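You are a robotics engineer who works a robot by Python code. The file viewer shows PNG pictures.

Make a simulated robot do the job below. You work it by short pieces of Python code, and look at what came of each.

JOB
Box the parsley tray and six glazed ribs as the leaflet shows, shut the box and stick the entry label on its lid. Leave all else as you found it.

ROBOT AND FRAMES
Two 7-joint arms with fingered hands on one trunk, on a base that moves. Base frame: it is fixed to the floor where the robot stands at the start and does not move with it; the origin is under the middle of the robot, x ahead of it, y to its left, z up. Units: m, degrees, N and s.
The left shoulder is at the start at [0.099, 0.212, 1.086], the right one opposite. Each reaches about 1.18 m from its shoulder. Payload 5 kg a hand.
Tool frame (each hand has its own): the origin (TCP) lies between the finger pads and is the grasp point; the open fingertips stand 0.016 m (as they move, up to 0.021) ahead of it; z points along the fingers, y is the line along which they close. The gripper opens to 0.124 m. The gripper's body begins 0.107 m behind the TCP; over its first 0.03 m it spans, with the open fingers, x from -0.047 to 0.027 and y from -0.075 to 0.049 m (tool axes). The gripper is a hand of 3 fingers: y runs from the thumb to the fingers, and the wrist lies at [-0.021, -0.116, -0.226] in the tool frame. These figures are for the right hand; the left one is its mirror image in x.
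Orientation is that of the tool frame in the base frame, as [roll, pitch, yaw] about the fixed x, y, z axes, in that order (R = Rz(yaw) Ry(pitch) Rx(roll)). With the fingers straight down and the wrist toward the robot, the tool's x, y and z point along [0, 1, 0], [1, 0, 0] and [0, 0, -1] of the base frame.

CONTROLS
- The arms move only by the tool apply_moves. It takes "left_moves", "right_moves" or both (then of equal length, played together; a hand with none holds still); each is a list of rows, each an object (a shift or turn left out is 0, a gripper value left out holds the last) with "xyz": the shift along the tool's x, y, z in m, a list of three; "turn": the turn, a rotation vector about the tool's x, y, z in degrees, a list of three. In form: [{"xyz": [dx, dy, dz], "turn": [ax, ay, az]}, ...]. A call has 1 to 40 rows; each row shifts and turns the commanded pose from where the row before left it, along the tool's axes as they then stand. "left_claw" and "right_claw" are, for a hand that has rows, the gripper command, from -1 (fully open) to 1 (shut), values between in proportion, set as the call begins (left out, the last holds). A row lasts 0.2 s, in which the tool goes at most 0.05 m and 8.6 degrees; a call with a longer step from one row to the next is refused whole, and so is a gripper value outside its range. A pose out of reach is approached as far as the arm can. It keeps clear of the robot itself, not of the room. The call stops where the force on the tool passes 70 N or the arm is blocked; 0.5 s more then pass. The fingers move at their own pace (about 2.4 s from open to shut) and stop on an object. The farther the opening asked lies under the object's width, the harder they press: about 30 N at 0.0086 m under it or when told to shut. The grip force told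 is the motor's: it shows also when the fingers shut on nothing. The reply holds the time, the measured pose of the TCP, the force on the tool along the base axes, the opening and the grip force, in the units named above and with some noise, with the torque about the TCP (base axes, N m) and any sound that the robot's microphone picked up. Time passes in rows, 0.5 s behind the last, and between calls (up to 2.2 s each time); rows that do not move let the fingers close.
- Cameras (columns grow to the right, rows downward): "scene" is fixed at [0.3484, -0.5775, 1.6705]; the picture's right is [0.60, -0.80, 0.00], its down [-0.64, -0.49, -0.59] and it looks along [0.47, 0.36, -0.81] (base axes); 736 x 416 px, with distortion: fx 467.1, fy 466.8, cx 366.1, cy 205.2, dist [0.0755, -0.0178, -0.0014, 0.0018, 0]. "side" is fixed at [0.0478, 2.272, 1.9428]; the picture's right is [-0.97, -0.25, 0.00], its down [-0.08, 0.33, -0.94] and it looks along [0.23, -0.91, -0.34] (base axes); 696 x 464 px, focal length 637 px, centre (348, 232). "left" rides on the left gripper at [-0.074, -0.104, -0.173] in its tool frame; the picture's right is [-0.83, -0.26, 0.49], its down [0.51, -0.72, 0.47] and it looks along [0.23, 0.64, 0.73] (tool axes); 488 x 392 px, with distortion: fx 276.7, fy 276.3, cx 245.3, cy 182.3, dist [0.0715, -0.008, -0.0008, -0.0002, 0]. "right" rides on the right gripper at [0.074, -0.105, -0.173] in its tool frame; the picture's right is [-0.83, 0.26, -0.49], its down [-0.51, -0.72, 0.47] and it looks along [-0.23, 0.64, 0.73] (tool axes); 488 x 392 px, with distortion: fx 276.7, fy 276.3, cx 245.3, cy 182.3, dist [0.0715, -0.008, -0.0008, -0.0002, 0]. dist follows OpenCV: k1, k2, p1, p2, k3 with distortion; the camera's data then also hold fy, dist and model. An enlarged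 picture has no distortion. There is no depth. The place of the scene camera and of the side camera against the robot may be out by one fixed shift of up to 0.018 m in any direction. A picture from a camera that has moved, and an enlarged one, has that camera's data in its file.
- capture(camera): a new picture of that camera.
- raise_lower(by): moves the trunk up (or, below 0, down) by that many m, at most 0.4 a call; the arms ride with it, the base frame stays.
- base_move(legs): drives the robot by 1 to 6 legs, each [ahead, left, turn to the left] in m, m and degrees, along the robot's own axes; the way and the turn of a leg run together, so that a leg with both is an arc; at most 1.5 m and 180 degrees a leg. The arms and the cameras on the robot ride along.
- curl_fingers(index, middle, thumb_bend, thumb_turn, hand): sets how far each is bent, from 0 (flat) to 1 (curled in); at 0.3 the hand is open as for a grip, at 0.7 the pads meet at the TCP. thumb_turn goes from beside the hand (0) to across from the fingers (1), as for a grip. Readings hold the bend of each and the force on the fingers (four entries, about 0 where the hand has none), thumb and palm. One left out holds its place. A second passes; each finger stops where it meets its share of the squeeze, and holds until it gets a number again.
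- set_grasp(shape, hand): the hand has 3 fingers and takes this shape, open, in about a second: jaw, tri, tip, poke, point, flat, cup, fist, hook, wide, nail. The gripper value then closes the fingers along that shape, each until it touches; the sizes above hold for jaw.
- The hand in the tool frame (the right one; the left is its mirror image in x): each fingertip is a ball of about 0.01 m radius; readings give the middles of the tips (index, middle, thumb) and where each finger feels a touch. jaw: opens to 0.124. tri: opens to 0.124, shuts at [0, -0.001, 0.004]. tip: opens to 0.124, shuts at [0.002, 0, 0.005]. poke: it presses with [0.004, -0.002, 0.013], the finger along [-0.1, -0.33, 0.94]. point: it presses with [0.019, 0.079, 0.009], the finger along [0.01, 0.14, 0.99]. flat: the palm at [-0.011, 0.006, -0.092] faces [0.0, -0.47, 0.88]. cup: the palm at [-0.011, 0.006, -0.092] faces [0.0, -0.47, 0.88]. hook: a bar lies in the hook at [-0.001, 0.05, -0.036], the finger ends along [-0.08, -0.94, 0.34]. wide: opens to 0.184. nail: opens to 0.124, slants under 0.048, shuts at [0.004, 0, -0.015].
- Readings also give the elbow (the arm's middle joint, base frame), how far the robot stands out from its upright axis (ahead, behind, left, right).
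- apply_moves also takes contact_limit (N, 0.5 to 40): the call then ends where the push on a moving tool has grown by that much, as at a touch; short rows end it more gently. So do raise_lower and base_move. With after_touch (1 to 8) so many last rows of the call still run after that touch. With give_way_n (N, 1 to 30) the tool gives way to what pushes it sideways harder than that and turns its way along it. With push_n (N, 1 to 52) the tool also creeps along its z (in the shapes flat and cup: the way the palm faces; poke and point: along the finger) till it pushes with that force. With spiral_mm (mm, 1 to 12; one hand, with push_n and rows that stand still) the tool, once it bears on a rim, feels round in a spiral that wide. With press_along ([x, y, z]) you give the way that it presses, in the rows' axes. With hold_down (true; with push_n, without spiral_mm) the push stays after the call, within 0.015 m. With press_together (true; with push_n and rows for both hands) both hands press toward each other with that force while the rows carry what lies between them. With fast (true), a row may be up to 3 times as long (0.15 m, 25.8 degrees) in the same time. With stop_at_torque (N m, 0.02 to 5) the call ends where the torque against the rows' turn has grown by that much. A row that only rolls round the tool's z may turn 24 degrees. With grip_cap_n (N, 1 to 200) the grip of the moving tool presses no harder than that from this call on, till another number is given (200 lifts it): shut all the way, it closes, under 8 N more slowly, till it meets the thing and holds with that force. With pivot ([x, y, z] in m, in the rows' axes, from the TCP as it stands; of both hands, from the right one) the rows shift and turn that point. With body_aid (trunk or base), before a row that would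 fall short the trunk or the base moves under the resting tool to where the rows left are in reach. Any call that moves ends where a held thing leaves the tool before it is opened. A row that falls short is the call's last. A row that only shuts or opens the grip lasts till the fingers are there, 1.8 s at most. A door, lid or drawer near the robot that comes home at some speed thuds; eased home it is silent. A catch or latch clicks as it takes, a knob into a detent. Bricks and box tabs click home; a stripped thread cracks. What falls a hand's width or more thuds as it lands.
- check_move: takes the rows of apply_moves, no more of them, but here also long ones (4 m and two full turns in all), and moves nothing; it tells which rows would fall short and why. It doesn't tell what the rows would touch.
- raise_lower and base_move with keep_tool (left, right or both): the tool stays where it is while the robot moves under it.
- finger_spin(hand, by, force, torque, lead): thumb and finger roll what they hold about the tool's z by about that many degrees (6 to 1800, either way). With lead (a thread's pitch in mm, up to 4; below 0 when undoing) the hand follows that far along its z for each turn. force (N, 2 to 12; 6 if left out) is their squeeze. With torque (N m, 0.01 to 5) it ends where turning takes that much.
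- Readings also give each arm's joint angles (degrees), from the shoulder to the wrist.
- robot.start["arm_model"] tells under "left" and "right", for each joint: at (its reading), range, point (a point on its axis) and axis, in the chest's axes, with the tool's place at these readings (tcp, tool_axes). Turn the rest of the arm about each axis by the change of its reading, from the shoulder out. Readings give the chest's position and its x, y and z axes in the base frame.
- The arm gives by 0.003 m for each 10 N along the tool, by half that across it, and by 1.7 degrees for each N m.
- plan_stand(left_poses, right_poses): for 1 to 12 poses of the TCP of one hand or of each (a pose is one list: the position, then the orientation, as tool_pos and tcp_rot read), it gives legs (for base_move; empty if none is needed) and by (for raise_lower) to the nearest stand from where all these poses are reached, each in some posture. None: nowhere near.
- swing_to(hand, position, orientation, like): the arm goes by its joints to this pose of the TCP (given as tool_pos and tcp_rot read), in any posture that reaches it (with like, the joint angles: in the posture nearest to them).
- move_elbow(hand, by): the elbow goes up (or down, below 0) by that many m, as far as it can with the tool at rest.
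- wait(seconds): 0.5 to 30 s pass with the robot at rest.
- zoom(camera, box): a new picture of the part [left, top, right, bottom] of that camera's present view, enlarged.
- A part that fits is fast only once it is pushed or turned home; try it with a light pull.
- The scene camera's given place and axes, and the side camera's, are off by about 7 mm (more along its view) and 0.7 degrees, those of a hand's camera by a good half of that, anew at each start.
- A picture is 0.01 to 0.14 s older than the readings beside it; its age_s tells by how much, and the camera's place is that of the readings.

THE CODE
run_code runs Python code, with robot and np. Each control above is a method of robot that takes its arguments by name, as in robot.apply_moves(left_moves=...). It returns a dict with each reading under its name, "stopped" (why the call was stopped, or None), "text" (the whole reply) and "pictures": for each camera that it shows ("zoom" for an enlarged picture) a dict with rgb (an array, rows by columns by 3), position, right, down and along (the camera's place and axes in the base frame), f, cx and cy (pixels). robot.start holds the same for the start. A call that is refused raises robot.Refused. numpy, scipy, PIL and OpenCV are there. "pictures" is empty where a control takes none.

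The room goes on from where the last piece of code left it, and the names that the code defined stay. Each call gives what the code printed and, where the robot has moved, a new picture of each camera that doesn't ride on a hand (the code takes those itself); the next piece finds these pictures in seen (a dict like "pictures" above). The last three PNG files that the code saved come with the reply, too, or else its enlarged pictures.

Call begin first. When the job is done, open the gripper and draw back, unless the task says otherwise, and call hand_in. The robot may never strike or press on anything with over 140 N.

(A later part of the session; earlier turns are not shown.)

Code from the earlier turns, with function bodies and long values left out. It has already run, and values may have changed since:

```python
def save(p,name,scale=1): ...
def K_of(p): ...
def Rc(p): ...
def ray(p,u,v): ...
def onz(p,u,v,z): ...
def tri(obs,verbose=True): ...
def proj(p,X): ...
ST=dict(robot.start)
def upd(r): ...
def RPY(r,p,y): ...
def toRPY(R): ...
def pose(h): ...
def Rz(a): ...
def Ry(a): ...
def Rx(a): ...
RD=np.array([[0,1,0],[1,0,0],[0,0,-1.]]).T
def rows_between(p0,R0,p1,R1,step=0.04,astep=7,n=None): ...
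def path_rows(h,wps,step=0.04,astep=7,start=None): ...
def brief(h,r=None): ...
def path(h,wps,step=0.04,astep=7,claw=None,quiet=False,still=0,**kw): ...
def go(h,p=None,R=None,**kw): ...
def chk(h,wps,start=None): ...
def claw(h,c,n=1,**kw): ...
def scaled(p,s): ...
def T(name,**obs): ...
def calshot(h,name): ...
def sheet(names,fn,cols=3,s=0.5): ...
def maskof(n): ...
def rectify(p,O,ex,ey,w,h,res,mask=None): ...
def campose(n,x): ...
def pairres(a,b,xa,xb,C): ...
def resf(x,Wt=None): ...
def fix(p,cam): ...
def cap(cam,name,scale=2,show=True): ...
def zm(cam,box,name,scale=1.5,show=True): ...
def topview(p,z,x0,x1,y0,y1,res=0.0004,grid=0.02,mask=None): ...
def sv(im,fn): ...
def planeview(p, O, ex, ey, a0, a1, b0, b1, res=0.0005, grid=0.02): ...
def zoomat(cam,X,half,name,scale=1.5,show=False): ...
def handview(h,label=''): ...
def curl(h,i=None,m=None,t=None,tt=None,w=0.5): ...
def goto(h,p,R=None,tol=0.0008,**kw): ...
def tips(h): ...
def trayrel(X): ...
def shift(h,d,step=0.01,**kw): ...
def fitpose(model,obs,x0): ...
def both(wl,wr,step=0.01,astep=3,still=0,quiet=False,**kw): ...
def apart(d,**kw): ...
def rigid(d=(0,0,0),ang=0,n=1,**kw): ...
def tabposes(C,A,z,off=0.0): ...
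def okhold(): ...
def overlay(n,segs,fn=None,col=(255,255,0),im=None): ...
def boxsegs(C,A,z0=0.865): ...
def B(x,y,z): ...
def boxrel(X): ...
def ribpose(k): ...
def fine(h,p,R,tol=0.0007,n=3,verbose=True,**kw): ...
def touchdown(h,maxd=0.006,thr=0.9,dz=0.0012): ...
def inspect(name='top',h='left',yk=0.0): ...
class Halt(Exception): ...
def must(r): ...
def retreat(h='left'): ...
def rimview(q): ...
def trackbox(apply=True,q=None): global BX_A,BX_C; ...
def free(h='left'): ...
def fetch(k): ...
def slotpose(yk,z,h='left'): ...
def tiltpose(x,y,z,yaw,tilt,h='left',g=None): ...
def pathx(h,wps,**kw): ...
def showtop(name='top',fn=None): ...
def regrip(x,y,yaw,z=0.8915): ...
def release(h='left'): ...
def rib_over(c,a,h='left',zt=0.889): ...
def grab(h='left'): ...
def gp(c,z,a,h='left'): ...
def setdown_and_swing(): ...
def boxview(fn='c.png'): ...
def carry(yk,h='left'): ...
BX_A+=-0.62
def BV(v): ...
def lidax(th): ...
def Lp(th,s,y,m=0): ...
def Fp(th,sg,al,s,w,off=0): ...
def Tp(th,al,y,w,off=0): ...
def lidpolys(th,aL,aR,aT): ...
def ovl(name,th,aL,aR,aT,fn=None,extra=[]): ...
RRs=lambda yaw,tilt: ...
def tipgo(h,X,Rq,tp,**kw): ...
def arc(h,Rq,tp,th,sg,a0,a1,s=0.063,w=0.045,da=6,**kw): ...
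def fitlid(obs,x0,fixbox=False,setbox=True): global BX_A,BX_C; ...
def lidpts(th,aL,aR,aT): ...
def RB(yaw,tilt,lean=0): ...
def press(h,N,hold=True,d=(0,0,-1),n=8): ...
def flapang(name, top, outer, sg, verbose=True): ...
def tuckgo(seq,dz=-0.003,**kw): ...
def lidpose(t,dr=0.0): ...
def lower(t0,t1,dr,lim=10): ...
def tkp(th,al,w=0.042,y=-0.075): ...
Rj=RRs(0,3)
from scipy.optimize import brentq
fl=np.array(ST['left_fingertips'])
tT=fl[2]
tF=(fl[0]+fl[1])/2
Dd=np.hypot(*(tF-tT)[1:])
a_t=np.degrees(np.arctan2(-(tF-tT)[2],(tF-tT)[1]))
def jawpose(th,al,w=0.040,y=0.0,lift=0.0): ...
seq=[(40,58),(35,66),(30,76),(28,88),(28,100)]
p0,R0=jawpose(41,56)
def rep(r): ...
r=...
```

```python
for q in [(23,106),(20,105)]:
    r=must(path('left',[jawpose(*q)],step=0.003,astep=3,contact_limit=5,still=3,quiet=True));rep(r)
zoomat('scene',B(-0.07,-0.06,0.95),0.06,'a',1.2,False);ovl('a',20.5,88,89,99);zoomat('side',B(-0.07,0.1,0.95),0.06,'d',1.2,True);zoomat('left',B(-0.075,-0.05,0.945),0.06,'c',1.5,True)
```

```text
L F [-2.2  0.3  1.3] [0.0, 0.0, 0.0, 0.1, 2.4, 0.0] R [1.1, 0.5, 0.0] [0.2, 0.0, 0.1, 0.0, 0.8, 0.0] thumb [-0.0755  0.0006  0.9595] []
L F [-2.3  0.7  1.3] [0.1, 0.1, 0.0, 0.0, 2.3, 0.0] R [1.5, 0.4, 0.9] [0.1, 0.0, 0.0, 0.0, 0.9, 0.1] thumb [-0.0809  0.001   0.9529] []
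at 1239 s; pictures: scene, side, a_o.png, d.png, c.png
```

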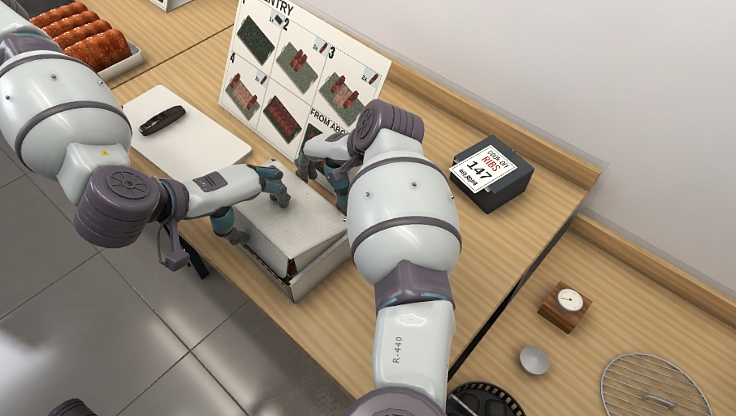

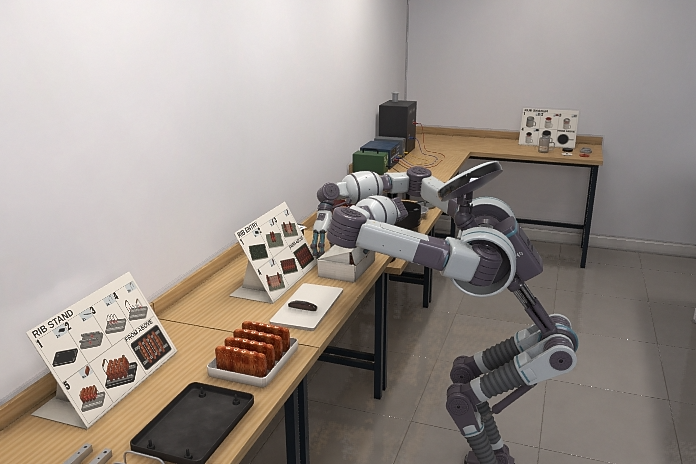

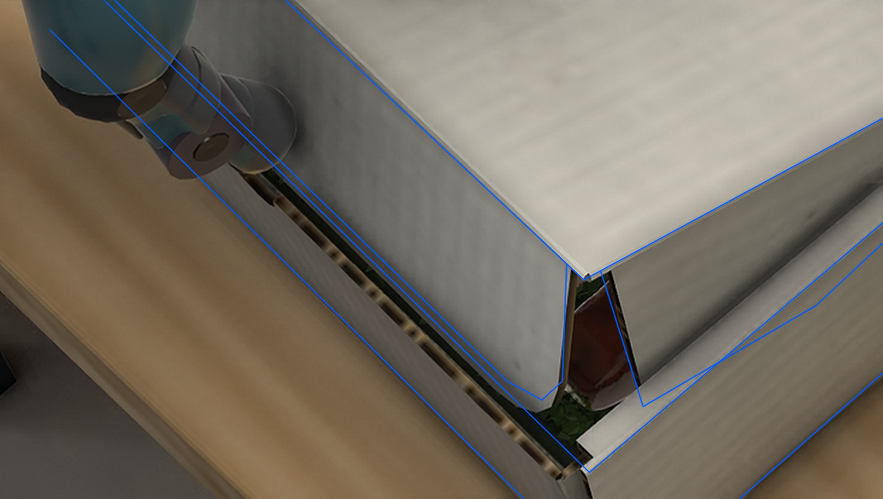

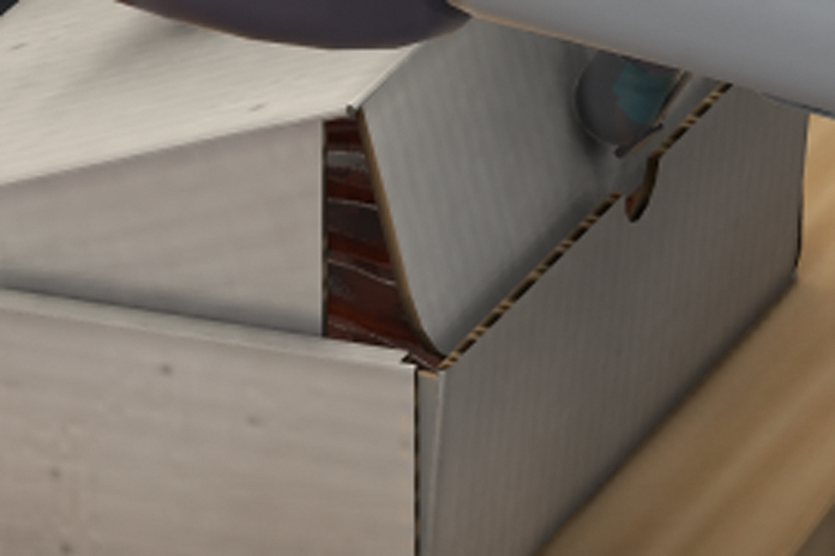

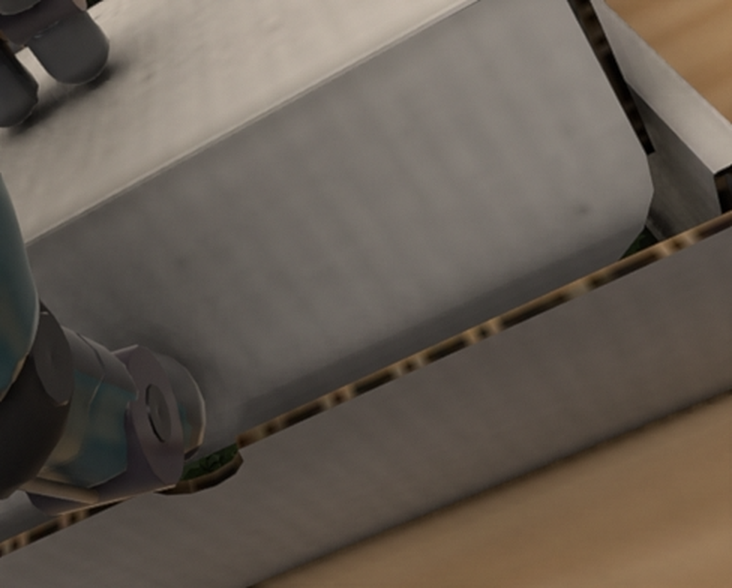

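```python
print(ST['left_bend'])
curl('left',t=0.30)
tF=np.mean(ST['left_fingertips'][:2],axis=0);print(boxrel(tips('left')[0]),boxrel(tips('left')[2]))
def fpose(th,s,tilt,off=0.0115,y=0.003): 
    Rq=RRs(0,tilt);return (B(*Lp(th,s,y,-off))-Rq@tF,Rq)
for q in [(18,0.082,4),(15,0.082,-5),(11,0.082,-10)]:
    r=must(path('left',[fpose(*q)],step=0.003,astep=3,contact_limit=8,still=3,quiet=True));rep(r)
zoomat('scene',B(-0.03,-0.0,0.95),0.11,'a',1.2,False);ovl('a',11,89,89,92);zoomat('side',B(-0.0,0.1,0.95),0.1,'d',1.2,True)
```

```text
[0.47, 0.47, 0.47, 1.0]
{'thumb_bend': 0.3} bend [0.47, 0.47, 0.34, 0.99] tips [[-0.0076, 0.0449, 0.0049], [0.0155, 0.0453, 0.0048], [0.0041, -0.0718, 0.0017]] ff [0.0, 0.1, 0.0, 0.0, 0.0, 0.0] F [-0.7, 0.5, 0.0] None
[ 0.0094 -0.0071  0.9761] [-0.1033  0.0049  0.946 ]
L F [0.5 0.2 2.4] [0.0, 2.8, 0.0, 0.0, 0.0, 0.0] R [2.5, -1.1, 0.2] [0.0, 0.1, 0.0, 0.1, 1.6, 0.0] thumb [-0.1079  0.0018  0.9687] []
L F [ 1.  -1.3  4. ] [0.0, 3.7, 0.0, 0.0, 0.0, 0.0] R [0.9, -0.1, 1.1] [0.0, 0.0, 0.0, 0.0, 1.5, 0.0] thumb [-0.1089  0.0042  0.9818] []
L F [1.3 0.3 2.7] [1.1, 1.9, 0.0, 0.0, 0.0, 0.0] R [0.3, 0.6, 0.0] [0.1, 0.0, 0.1, 0.1, 1.3, 0.0] thumb [-0.1101  0.0025  0.9854] []
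at 1246 s; pictures: scene, side, a_o.png, d.png
```

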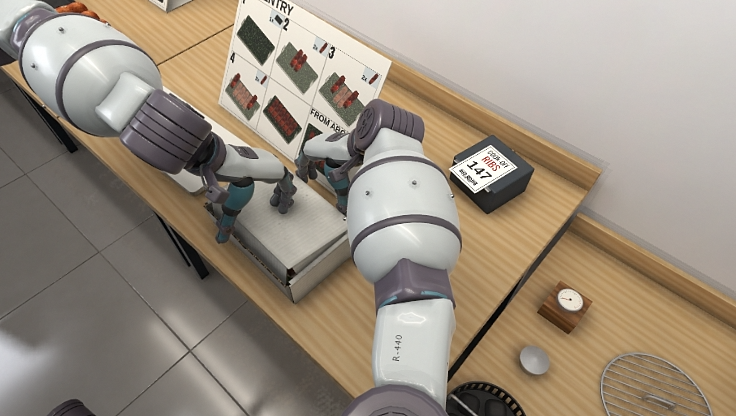

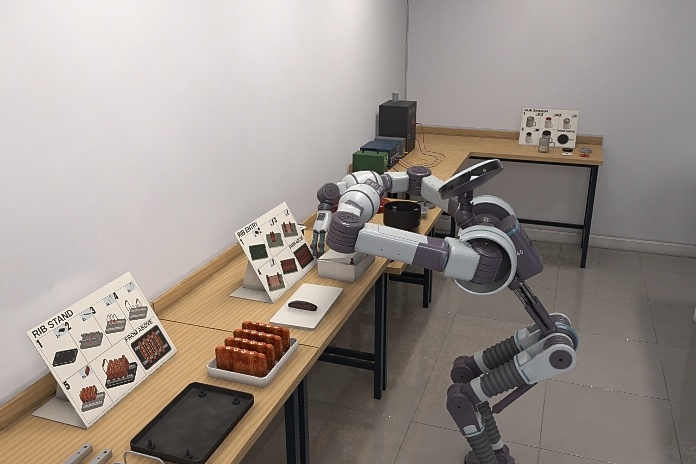

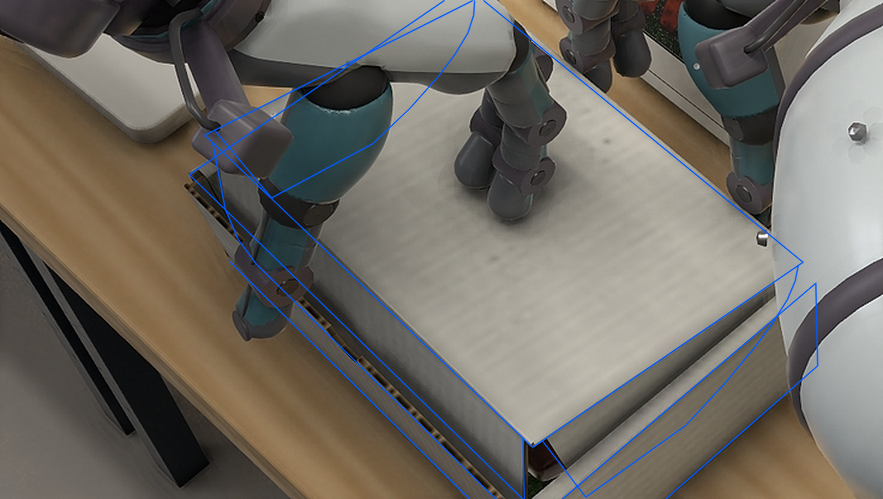

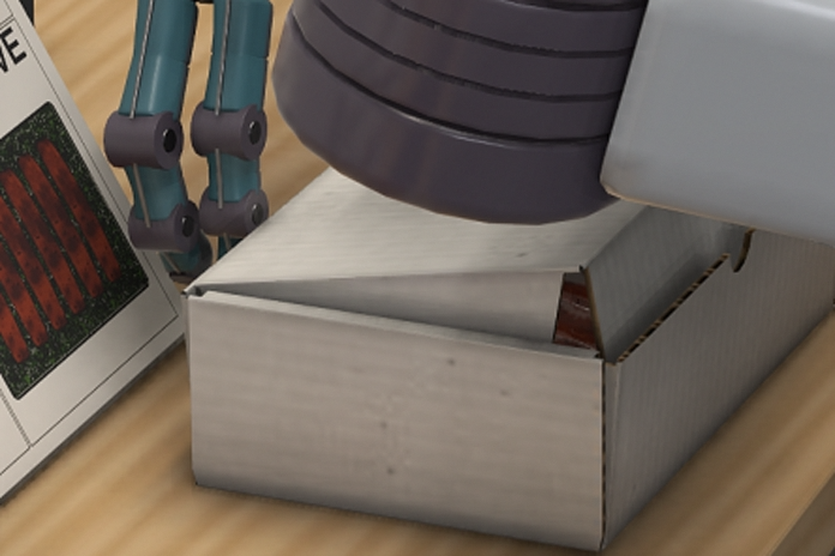

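```python
must(path('left',[fpose(14,0.082,-6,0.018),fpose(14,0.13,0,0.018)],step=0.01,quiet=True))
zoomat('side',B(-0.0,0.1,0.95),0.1,'d0',1.2,True)
for q in [(10,0.13,0),(6,0.13,0),(3,0.13,0),(1,0.13,0),(-1,0.13,0),(-3,0.13,0)]:
    r=path('left',[fpose(*q)],step=0.002,astep=3,contact_limit=7,still=3,quiet=True);rep(r);print('   ',q,boxrel(tips('left')[0]),boxrel(tips('left')[1]))
    if r['stopped'] or ST['left_force'][2]>9: break
print(r['text'][-700:])
zoomat('scene',B(-0.03,-0.0,0.95),0.11,'a',1.2,True);zoomat('side',B(-0.0,0.1,0.95),0.1,'d',1.2,True)
```

```text
L F [ 0.  -0.1  0.3] [0.0, 0.1, 0.1, 0.1, 0.0, 0.1] R [1.1, 0.0, -0.5] [0.1, 0.0, 0.1, 0.0, 1.1, 0.0] thumb [-0.1608  0.003   0.9741] []
    (10, 0.13, 0) [-0.0441 -0.0084  0.9706] [-0.0441  0.0155  0.9706]
L F [0.2 0.3 1.8] [0.1, 1.4, 0.0, 0.0, 0.0, 0.0] R [1.0, 0.0, -1.2] [0.0, 0.1, 0.0, 0.0, 0.9, 0.1] thumb [-0.1618  0.0045  0.9649] []
    (6, 0.13, 0) [-0.0451 -0.0075  0.9623] [-0.045   0.0164  0.9625]
L F [ 0.7 -0.2  1.9] [0.2, 1.5, 0.0, 0.1, 0.0, 0.0] R [0.7, 0.0, -0.5] [0.0, 0.0, 0.0, 0.1, 0.9, 0.0] thumb [-0.1631  0.0043  0.958 ] []
    (3, 0.13, 0) [-0.0464 -0.0079  0.955 ] [-0.0468  0.0146  0.9556]
L F [-0.   0.5  2.2] [0.8, 1.1, 0.0, 0.1, 0.0, 0.0] R [1.3, -1.0, -0.4] [0.0, 0.0, 0.0, 0.0, 1.0, 0.1] thumb [-0.1629  0.0026  0.9558] []
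    (1, 0.13, 0) [-0.0453 -0.0089  0.9519] [-0.0466  0.0149  0.9511]
L F [0.6 0.7 2.4] [1.7, 0.3, 0.0, 0.0, 0.0, 0.1] R [1.0, -0.3, 0.9] [0.0, 0.0, 0.1, 0.0, 0.9, 0.0] thumb [-0.164   0.0022  0.9502] []
    (-1, 0.13, 0) [-0.0465 -0.0104  0.947 ] [-0.0476  0.0134  0.946 ]
L F [ 1.2 -0.5  4.8] [3.6, 1.3, 0.0, 0.0, 0.0, 0.0] R [0.5, 0.5, 0.5] [0.0, 0.0, 0.0, 0.0, 1.1, 0.0] thumb [-0.1655  0.003   0.9456] []
    (-3, 0.13, 0) [-0.048  -0.0097  0.9432] [-0.049   0.0141  0.9423]
0943
right_grip_force: 0.1
right_shape: jaw
right_bend: [0.4, 0.4, 0.39, 0.99]
right_finger forces: [0.0, 0.0, 0.0, 0.0, 1.1, 0.0]
right_fingertips: [[0.0077, 0.0565, 0.0051], [-0.0152, 0.0565, 0.0047], [0.0002, -0.0571, 0.0044]]
right_touch: [-, -, [0.0103, -0.0587, -0.0003]]
right_joint angles: [139.2, 50.0, -101.2, 91.6, 128.6, -64.2, -41.7]
right_elbow: [0.4277, -0.5564, 1.147]
left joints allow a turn about the tool's z of: [260.0, -100.0]
trunk travel left (down, up): [-0.271, 0.293]
robot x, y, heading: [-0.0012, -0.0023, -0.1]
stands out: [0.849, 0.298, 0.408, 0.643]
chest position: [0.0835, -0.0001, 1.0939]
chest axes: [[0.8053, 0.0, -0.5928], [0.0, 1.0, 0.0], [0.5928, 0.0, 0.8053]]
at 1258 s; pictures: scene, side, d0.png, a.png, d.png
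```

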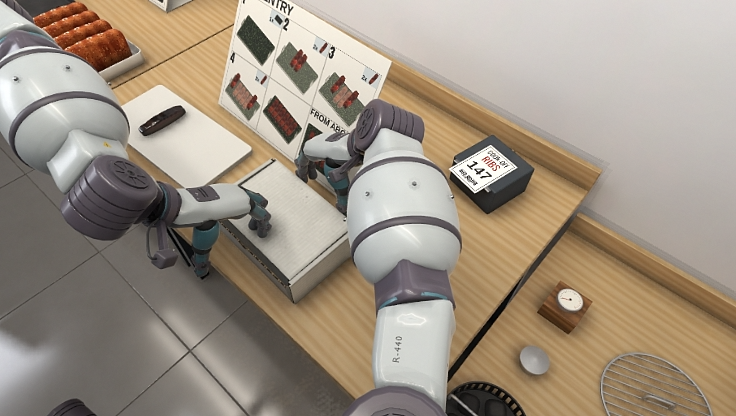

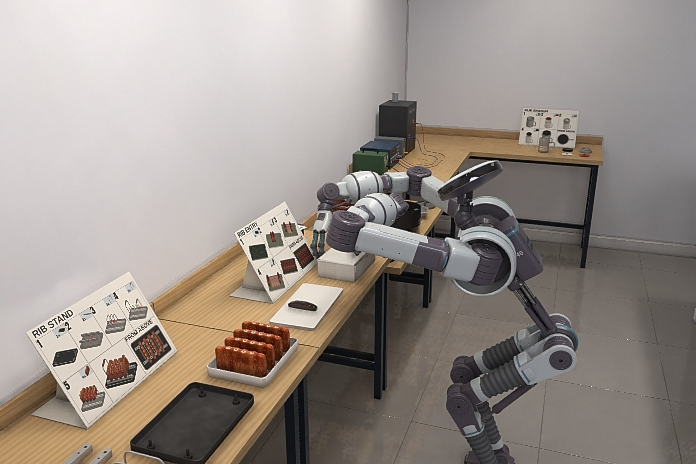

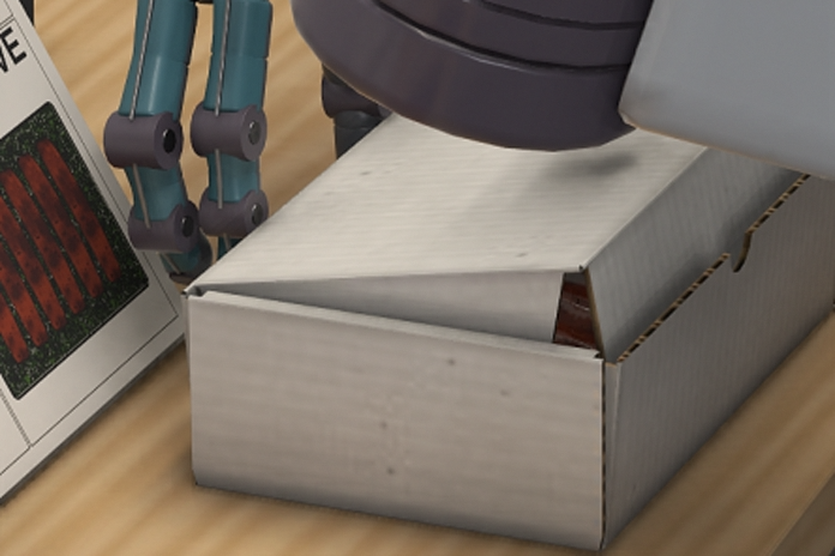

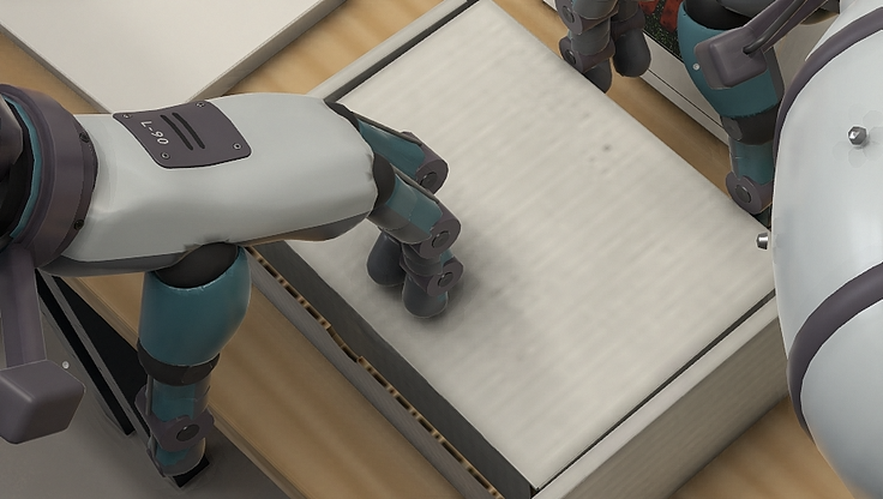

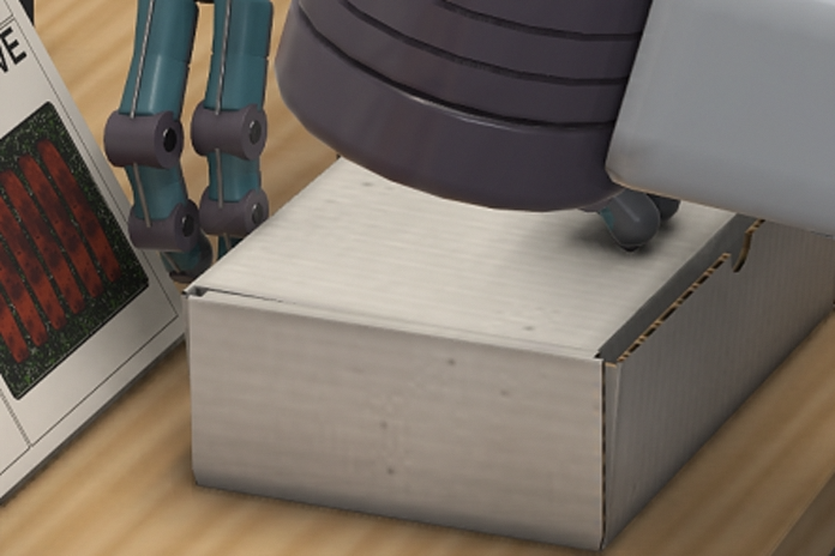

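```python
must(shift('left',[0,0,0.03],step=0.005));upd(robot.wait(seconds=2))
zoomat('side',B(-0.0,0.1,0.93),0.08,'d0',1.2,True)
tT=np.array(ST['left_fingertips'][2]);Rq=RRs(0,25)
wp=[(B(-0.125,-0.025,0.96)-Rq@tT,Rq),(B(-0.108,-0.025,0.920)-Rq@tT,Rq),(B(-0.078,-0.025,0.920)-Rq@tT,Rq)]
r=chk('left',wp)
```

```text
left t=1259.9 pos=[ 0.5661 -0.1344  0.9739] rot=[-179.9    0.1   82.4] F=[0.0, -0.2, 0.4] T=[-0.01, 0.03, -0.01] w=0.103 g=0.1 ff=[0.1, 0.0, 0.0, 0.1, 0.1, 0.1]
  >> left joints allow a turn about the tool's z of: [250.0, -90.0]
every row is in reach
left fingertips at the last pose, as now bent (base frame): [[0.685, -0.185, 0.967], [0.688, -0.162, 0.967], [0.58, -0.16, 0.921]]
at 1262 s; pictures: scene, side, d0.png
```

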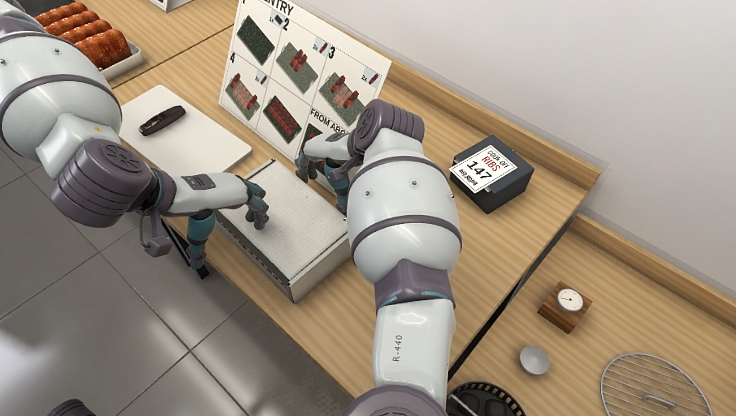

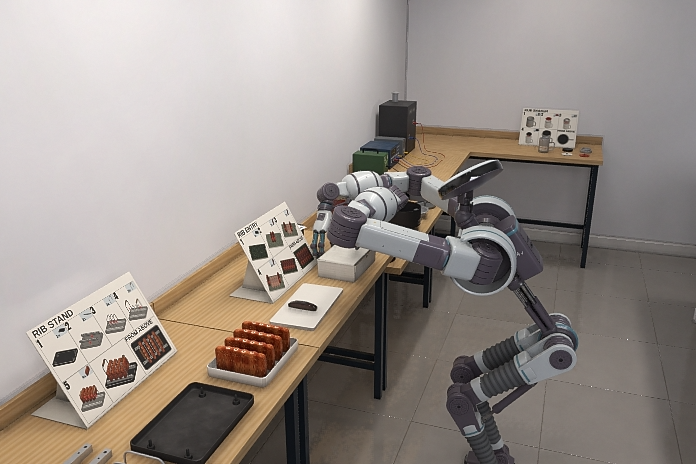

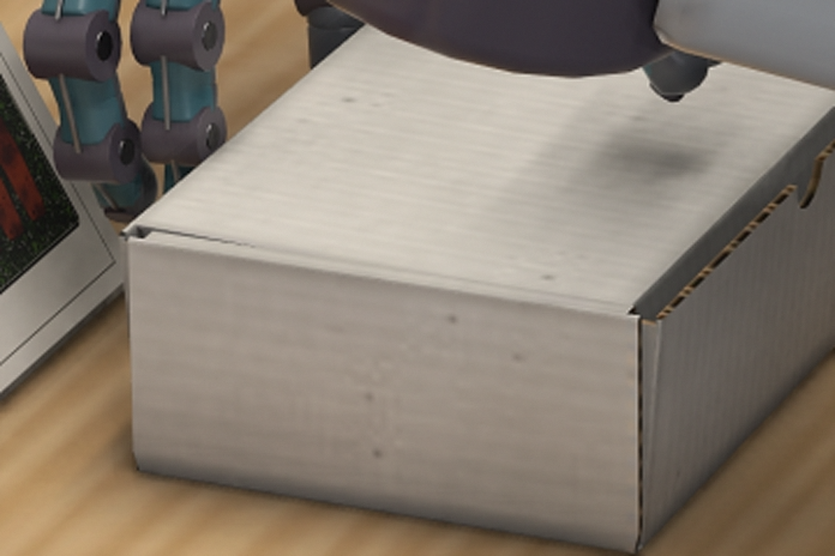

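```python
must(path('left',wp[:1],step=0.015));must(path('left',wp[1:2],step=0.008,contact_limit=4))
for xx in (-0.095,-0.090,-0.085,-0.080,-0.075,-0.070):
    r=go('left',B(xx,-0.025,0.920)-Rq@tT,Rq,step=0.002,contact_limit=8,still=3,quiet=True);rep(r)
    if r['stopped'] or ST['left_mean force'][0]<-9: break
zoomat('side',B(-0.0,0.1,0.93),0.08,'d0',1.2,True);zoomat('scene',B(-0.03,-0.0,0.93),0.12,'a',1.2,True)
```

```text
left t=1263.2 pos=[ 0.5955 -0.1665  0.9937] rot=[155.   -0.1  82.6] F=[-0.3, 0.6, -0.5] T=[0.04, 0.04, 0.0] w=0.1026 g=0.1 ff=[0.0, 0.0, 0.0, 0.0, 0.0, 0.0]
  >> left joints allow a turn about the tool's z of: [270.0, -60.0]
left t=1265.5 pos=[ 0.6144 -0.1677  0.952 ] rot=[155.1  -0.1  82.6] F=[1.1, -0.1, 0.5] T=[0.03, -0.01, 0.01] w=0.1026 g=0.1 ff=[0.1, 0.1, 0.1, 0.0, 0.0, 0.0]
  >> left joints allow a turn about the tool's z of: [80.0, -60.0]
L F [-0.3 -0.3 -0.1] [0.0, 0.0, 0.0, 0.1, 0.2, 0.0] R [1.3, 0.6, -0.3] [0.1, 0.0, 0.0, 0.0, 1.2, 0.1] thumb [-0.0967 -0.0262  0.9191] []
L F [-3.8 -1.  -1.1] [0.0, 0.0, 0.0, 0.0, 3.6, 0.0] R [3.4, -0.7, -0.7] [1.5, 0.1, 0.1, 0.0, 1.5, 0.0] thumb [-0.0921 -0.0233  0.9197] []
L F [-4.7 -1.3 -2.4] [0.1, 0.1, 0.0, 0.0, 4.8, 0.0] R [5.4, 0.3, -0.1] [2.8, 0.1, 0.1, 0.0, 1.7, 0.0] thumb [-0.0916 -0.0192  0.9215] []
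L F [-6. -1. -1.] [0.1, 0.0, 0.0, 0.0, 6.9, 0.1] R [5.5, -0.4, 0.4] [3.5, 0.0, 0.0, 0.0, 2.0, 0.0] thumb [-0.0844 -0.0197  0.9207] []
L F [-10.5   0.5   1.4] [0.0, 0.1, 0.1, 0.0, 11.2, 0.0] R [10.6, -1.9, 0.2] [3.6, 0.0, 0.0, 0.0, 7.7, 0.0] thumb [-0.0774 -0.0263  0.9196] []
at 1275 s; pictures: scene, side, d0.png, a.png
```

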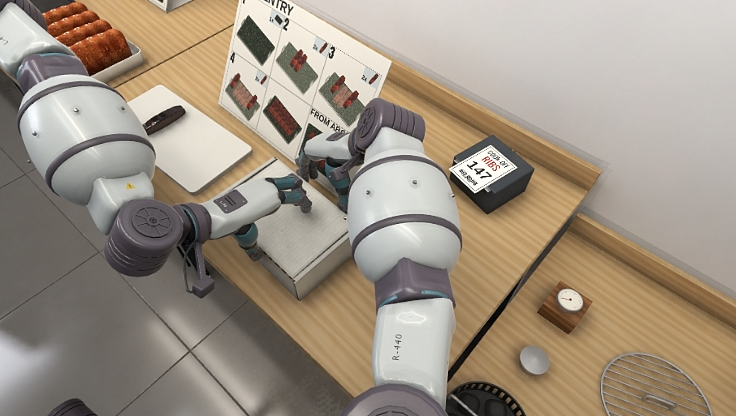

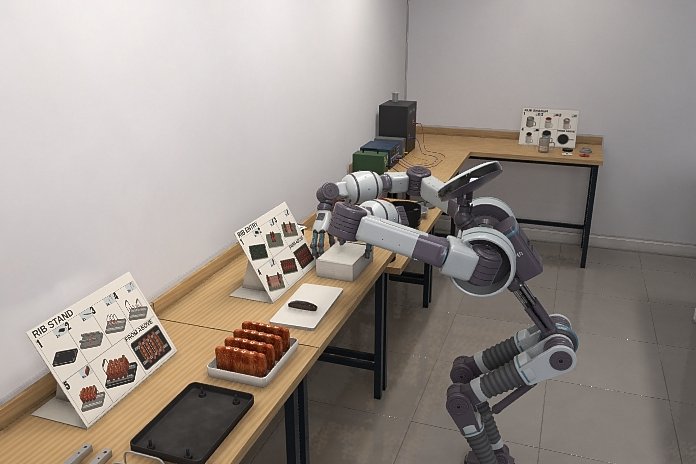

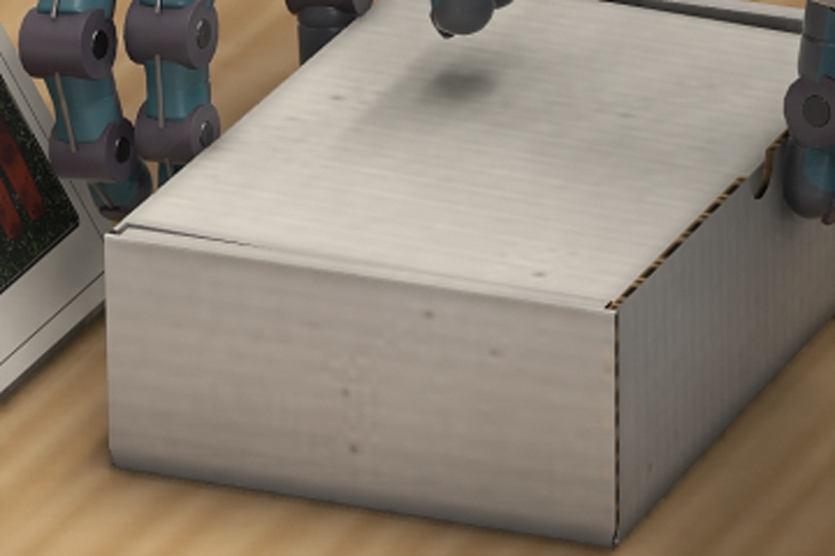

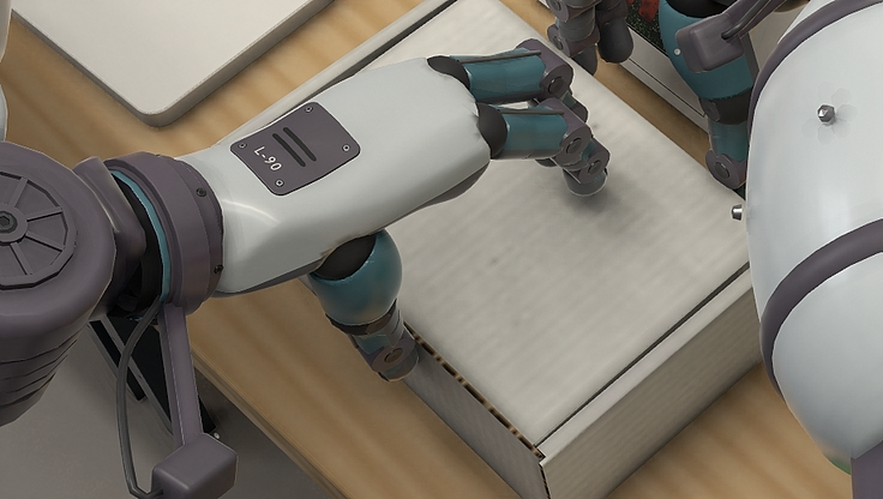

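```python
must(go('left',B(-0.105,-0.025,0.921)-Rq@tT,Rq,step=0.003))
must(path('left',[(B(-0.12,-0.025,0.98)-Rq@tT,Rq),(B(-0.06,0.0,1.08),RRs(0,5))],step=0.02))
must(shift('right',BV([0.008,0,0]),step=0.004));must(shift('right',[0,0,0.12],step=0.02))
must(go('right',[0.72,-0.42,1.10],Rz(20)@RD))
upd(robot.wait(seconds=2))
must(go('left',[0.62,0.12,1.12],RRs(-20,5)))
zoomat('side',B(-0.0,0.1,0.93),0.08,'d0',1.2,True);zm('scene',[200,60,450,310],'a',2,True);print(ST['right_joint angles'])
```

```text
left t=1277.4 pos=[ 0.6209 -0.1697  0.9521] rot=[154.6   0.2  82.8] F=[-0.2, 0.2, 0.2] T=[-0.01, -0.02, -0.01] w=0.0909 g=0.1 ff=[0.0, 0.1, 0.0, 0.0, 0.0, 0.1]
  >> left joints allow a turn about the tool's z of: [80.0, -60.0]
left t=1279.6 pos=[ 0.5972 -0.1367  1.0799] rot=[174.4   0.2  82.6] F=[-0.4, 0.8, -0.2] T=[0.01, -0.05, 0.01] w=0.0908 g=0.0 ff=[0.1, 0.0, 0.0, 0.1, 0.0, 0.1]
  >> left joints allow a turn about the tool's z of: [240.0, -90.0]
right t=1280.6 pos=[ 0.7651 -0.1716  0.9218] rot=[179.8  -8.5 167.5] F=[-0.4, -0.1, -0.8] T=[0.0, -0.04, -0.01] w=0.0939 g=0.1 ff=[0.0, 0.1, 0.1, 0.0, 0.0, 0.0]
  >> right joints allow a turn about the tool's z of: [80.0, -130.0]
right t=1282.2 pos=[ 0.7658 -0.1689  1.0439] rot=[179.8  -8.4 167.5] F=[0.2, 0.2, 0.5] T=[0.02, 0.01, -0.02] w=0.0939 g=0.1 ff=[0.1, 0.1, 0.0, 0.1, 0.0, 0.1]
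  >> right joints allow a turn about the tool's z of: [220.0, -90.0]
right t=1284.5 pos=[ 0.7196 -0.4226  1.0991] rot=[179.8  -0.1 110.1] F=[-0.1, 0.3, -0.1] T=[-0.02, -0.01, -0.03] w=0.094 g=0.0 ff=[0.0, 0.1, 0.0, 0.0, 0.0, 0.1]
  >> right joints allow a turn about the tool's z of: [100.0, -120.0]
left t=1288.7 pos=[0.6216 0.1197 1.1196] rot=[175.4  -0.1  62.5] F=[-0.4, -0.8, 0.9] T=[0.0, -0.02, -0.03] w=0.0908 g=0.0 ff=[0.1, 0.1, 0.0, 0.0, 0.0, 0.1]
  >> left joints allow a turn about the tool's z of: [190.0, -110.0]
[150.0, 74.2, -89.1, 102.7, 95.6, -75.2, 10.3]
at 1289 s; pictures: scene, side, d0.png, a.png
```

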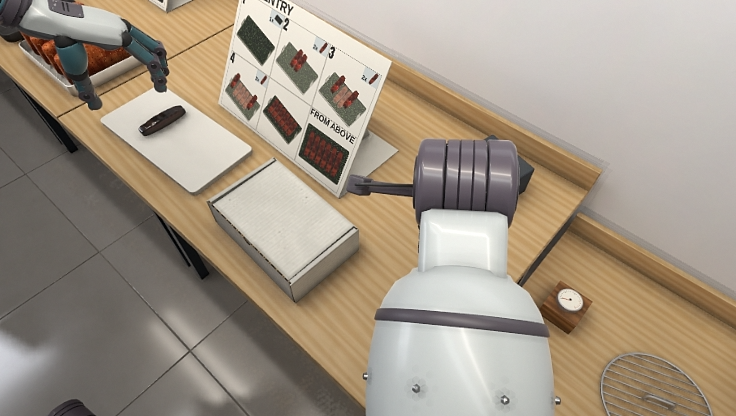

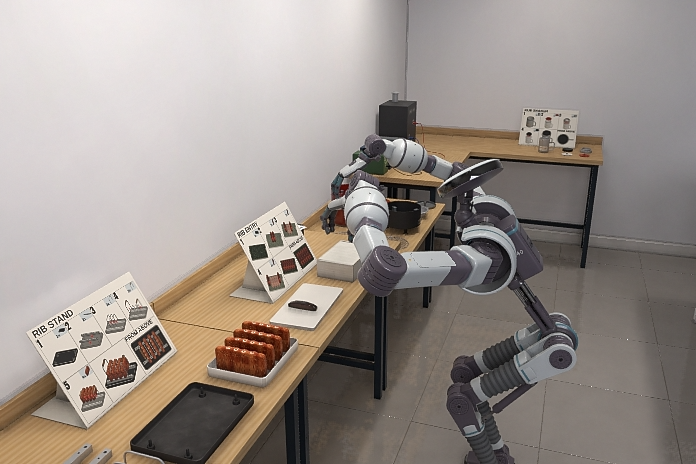

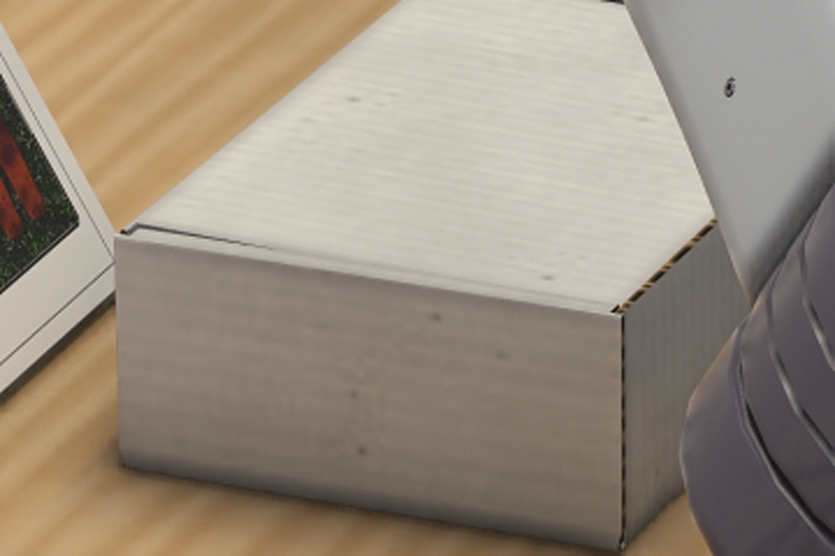

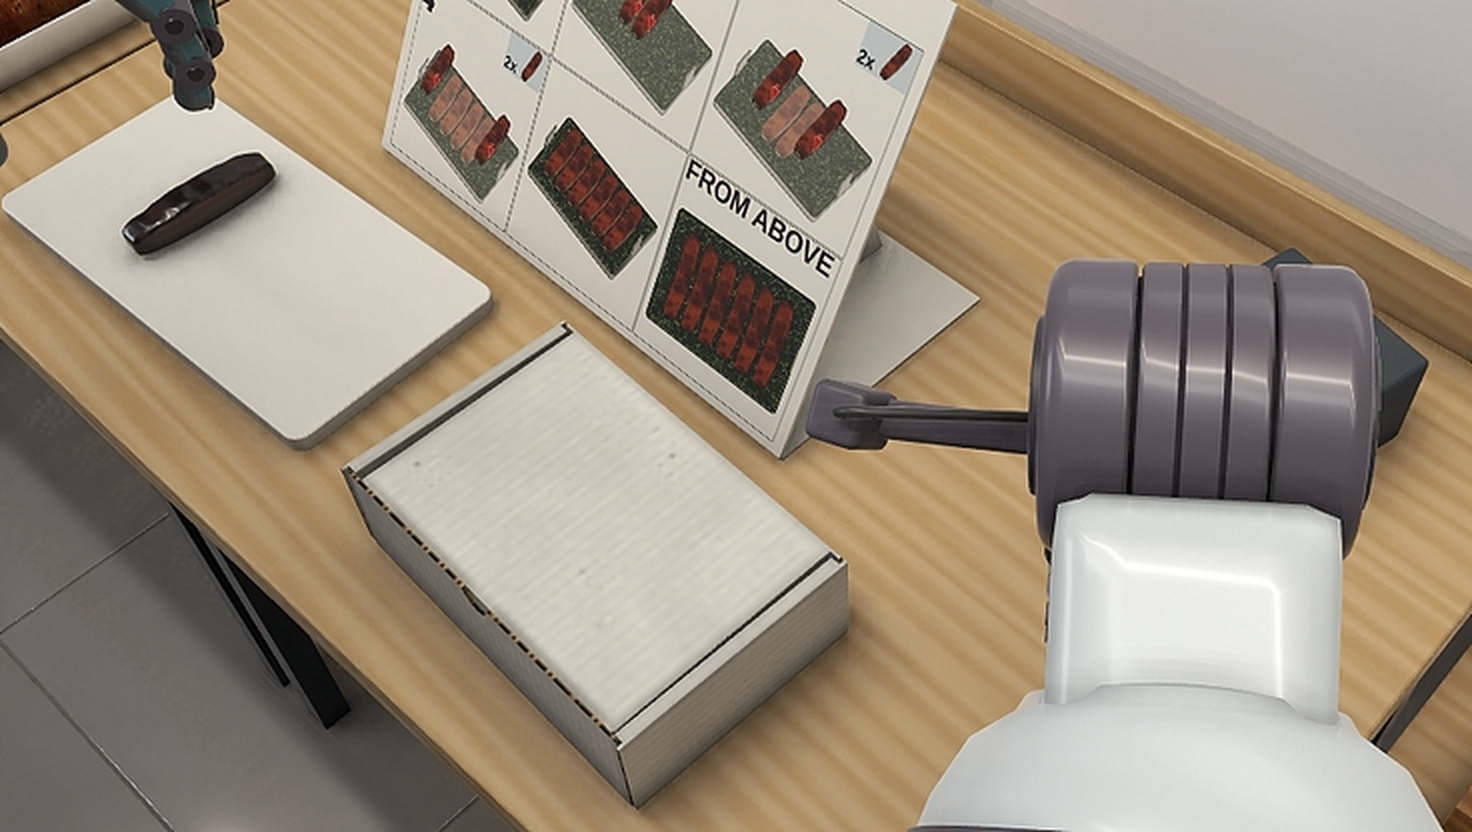

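```python
HX=0.079
x=fitlid({'a':dict(FL=(345,468),BL=(565,323),BR=(847,561),FR=(619,743),bFR=(637,807),bBR=(847,629))},[0,90,90,90])
r=upd(robot.set_grasp(shape='jaw',hand='right'))
must(go('right',[0.84,-0.42,1.03],Rz(-15)@Ry(-20)@RD))
LC=np.array([0.975,-0.385,0.935])
cap('right','r0',2,True);zoomat('right',LC,0.085,'r1',2,True);zoomat('side',LC,0.1,'d1',1.5,True)
```

```text
box [ 0.6645 -0.1453 -8.624 ] th,aL,aR,aT [ 0. 90. 90. 90.] res [-1. -3. -1. -2. -1.  0.  2.  3. -0.  0.  0.  0.]
right t=1291.3 pos=[ 0.84   -0.4166  1.0305] rot=[160.    0.1  74.9] F=[0.6, 0.0, 0.3] T=[0.03, -0.03, -0.01] w=0.116 g=0.0 ff=[0.0, 0.0, 0.0, 0.1, 0.0, 0.1]
  >> right joints allow a turn about the tool's z of: [120.0, -210.0]
at 1293 s; pictures: scene, side, r0.png, r1.png, d1.png
```

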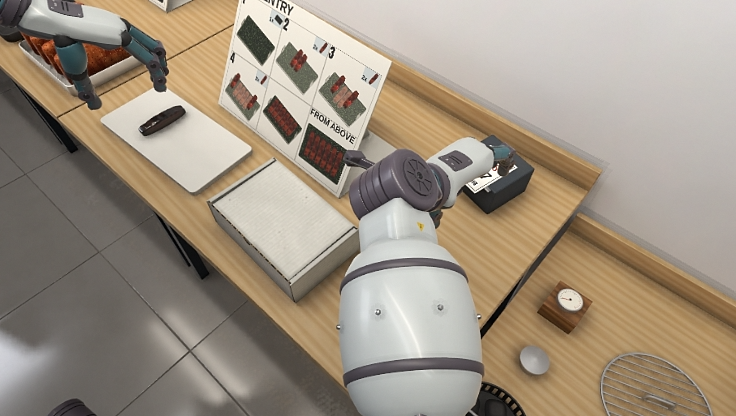

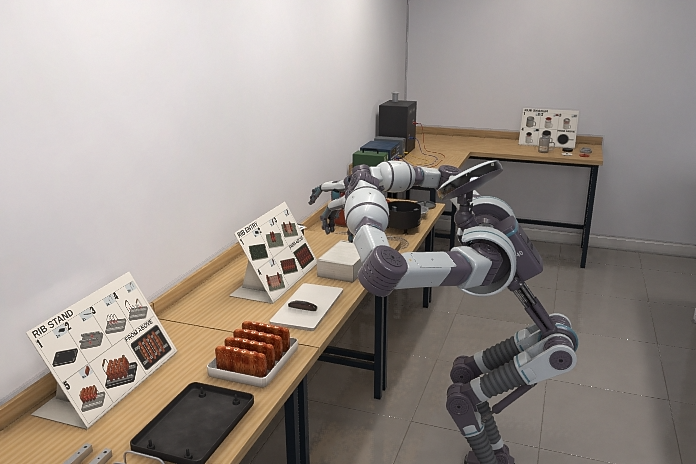

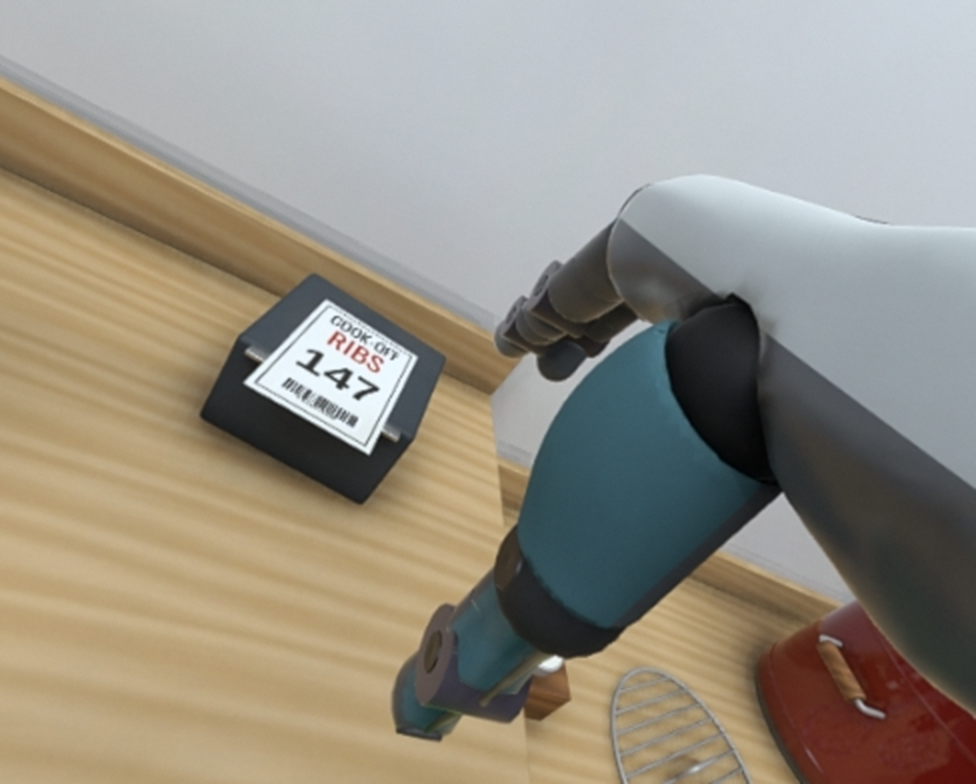

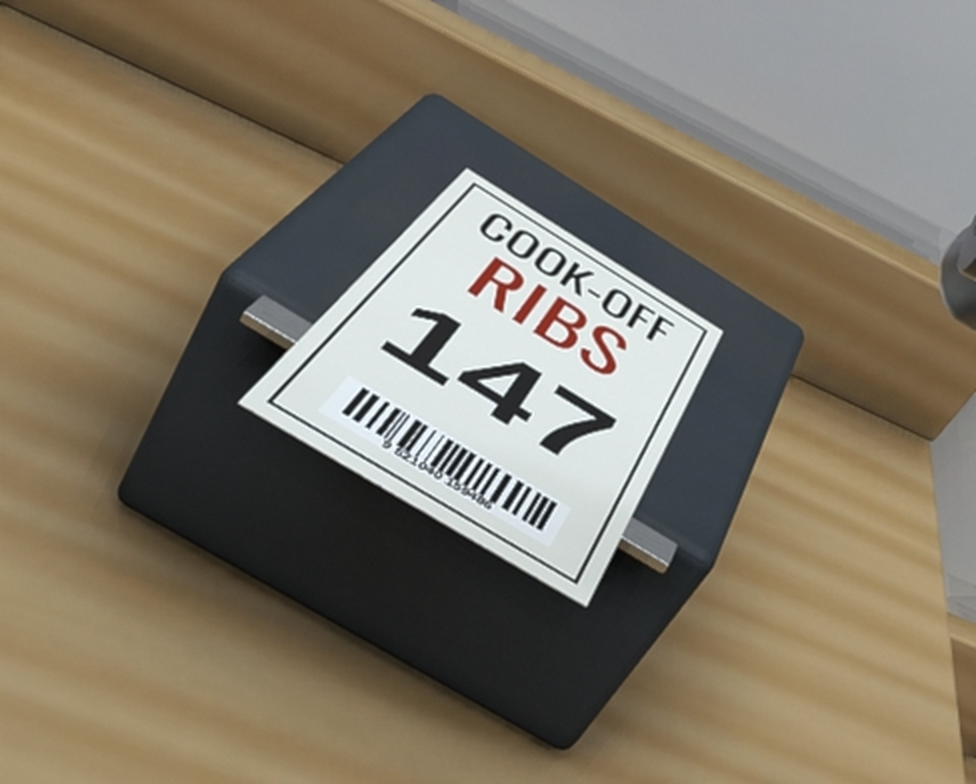

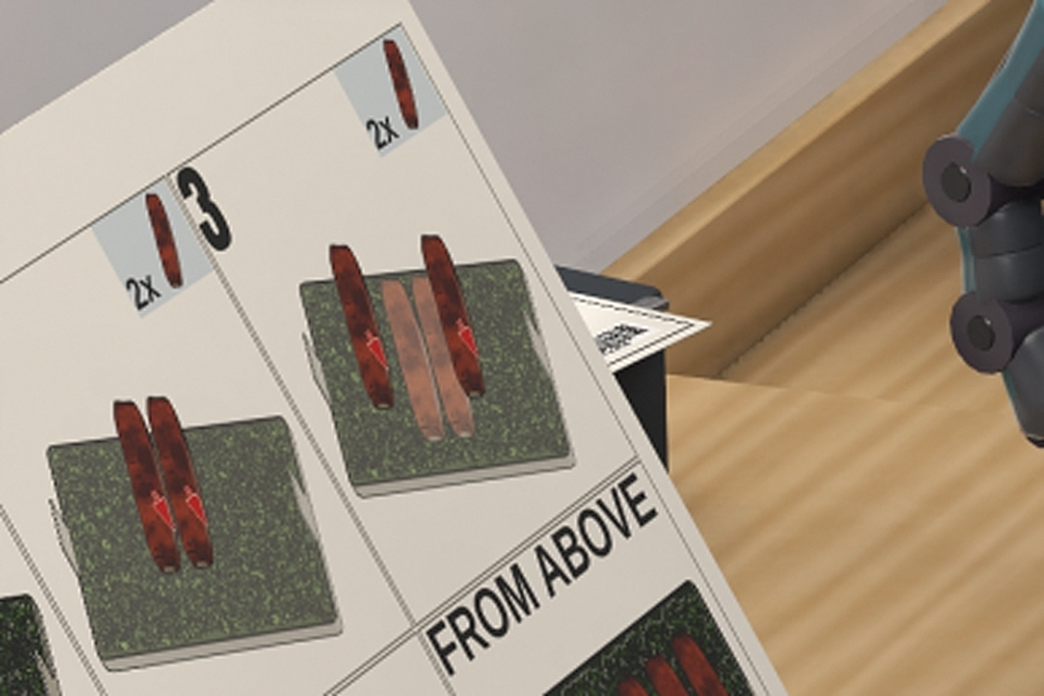

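```python
RL=Rz(-19)@Ry(-45)@RD
r=chk('right',[(np.array([0.87,-0.44,1.0]),Rz(10)@Ry(-45)@RD),(np.array([0.90,-0.365,0.96]),RL),(np.array([0.945,-0.379,0.935]),RL),(np.array([0.90,-0.37,1.06]),RL)])
must(go('right',[0.87,-0.46,0.97],Rz(10)@Ry(-48)@RD));print(ST['right_elbow'],ST['right_joint angles'])
zoomat('right',LC,0.075,'r2',2,True);zoomat('scene',LC,0.085,'s3',1.5,True)
```

```text
every row is in reach
right fingertips at the last pose, as now bent (base frame): [[0.952, -0.381, 1.106], [0.946, -0.404, 1.107], [0.853, -0.357, 1.008]]
right t=1296.5 pos=[ 0.871  -0.4612  0.9723] rot=[132.1   0.  100.2] F=[-0.4, 0.2, 0.9] T=[-0.03, 0.01, 0.0] w=0.116 g=0.0 ff=[0.0, 0.0, 0.0, 0.1, 0.1, 0.0]
  >> right joints allow a turn about the tool's z of: [150.0, -290.0]
[0.2179, -0.6758, 1.0693] [120.4, 79.9, -88.7, 104.3, 1.9, -14.3, 87.2]
at 1297 s; pictures: scene, side, r2.png, s3.png
```

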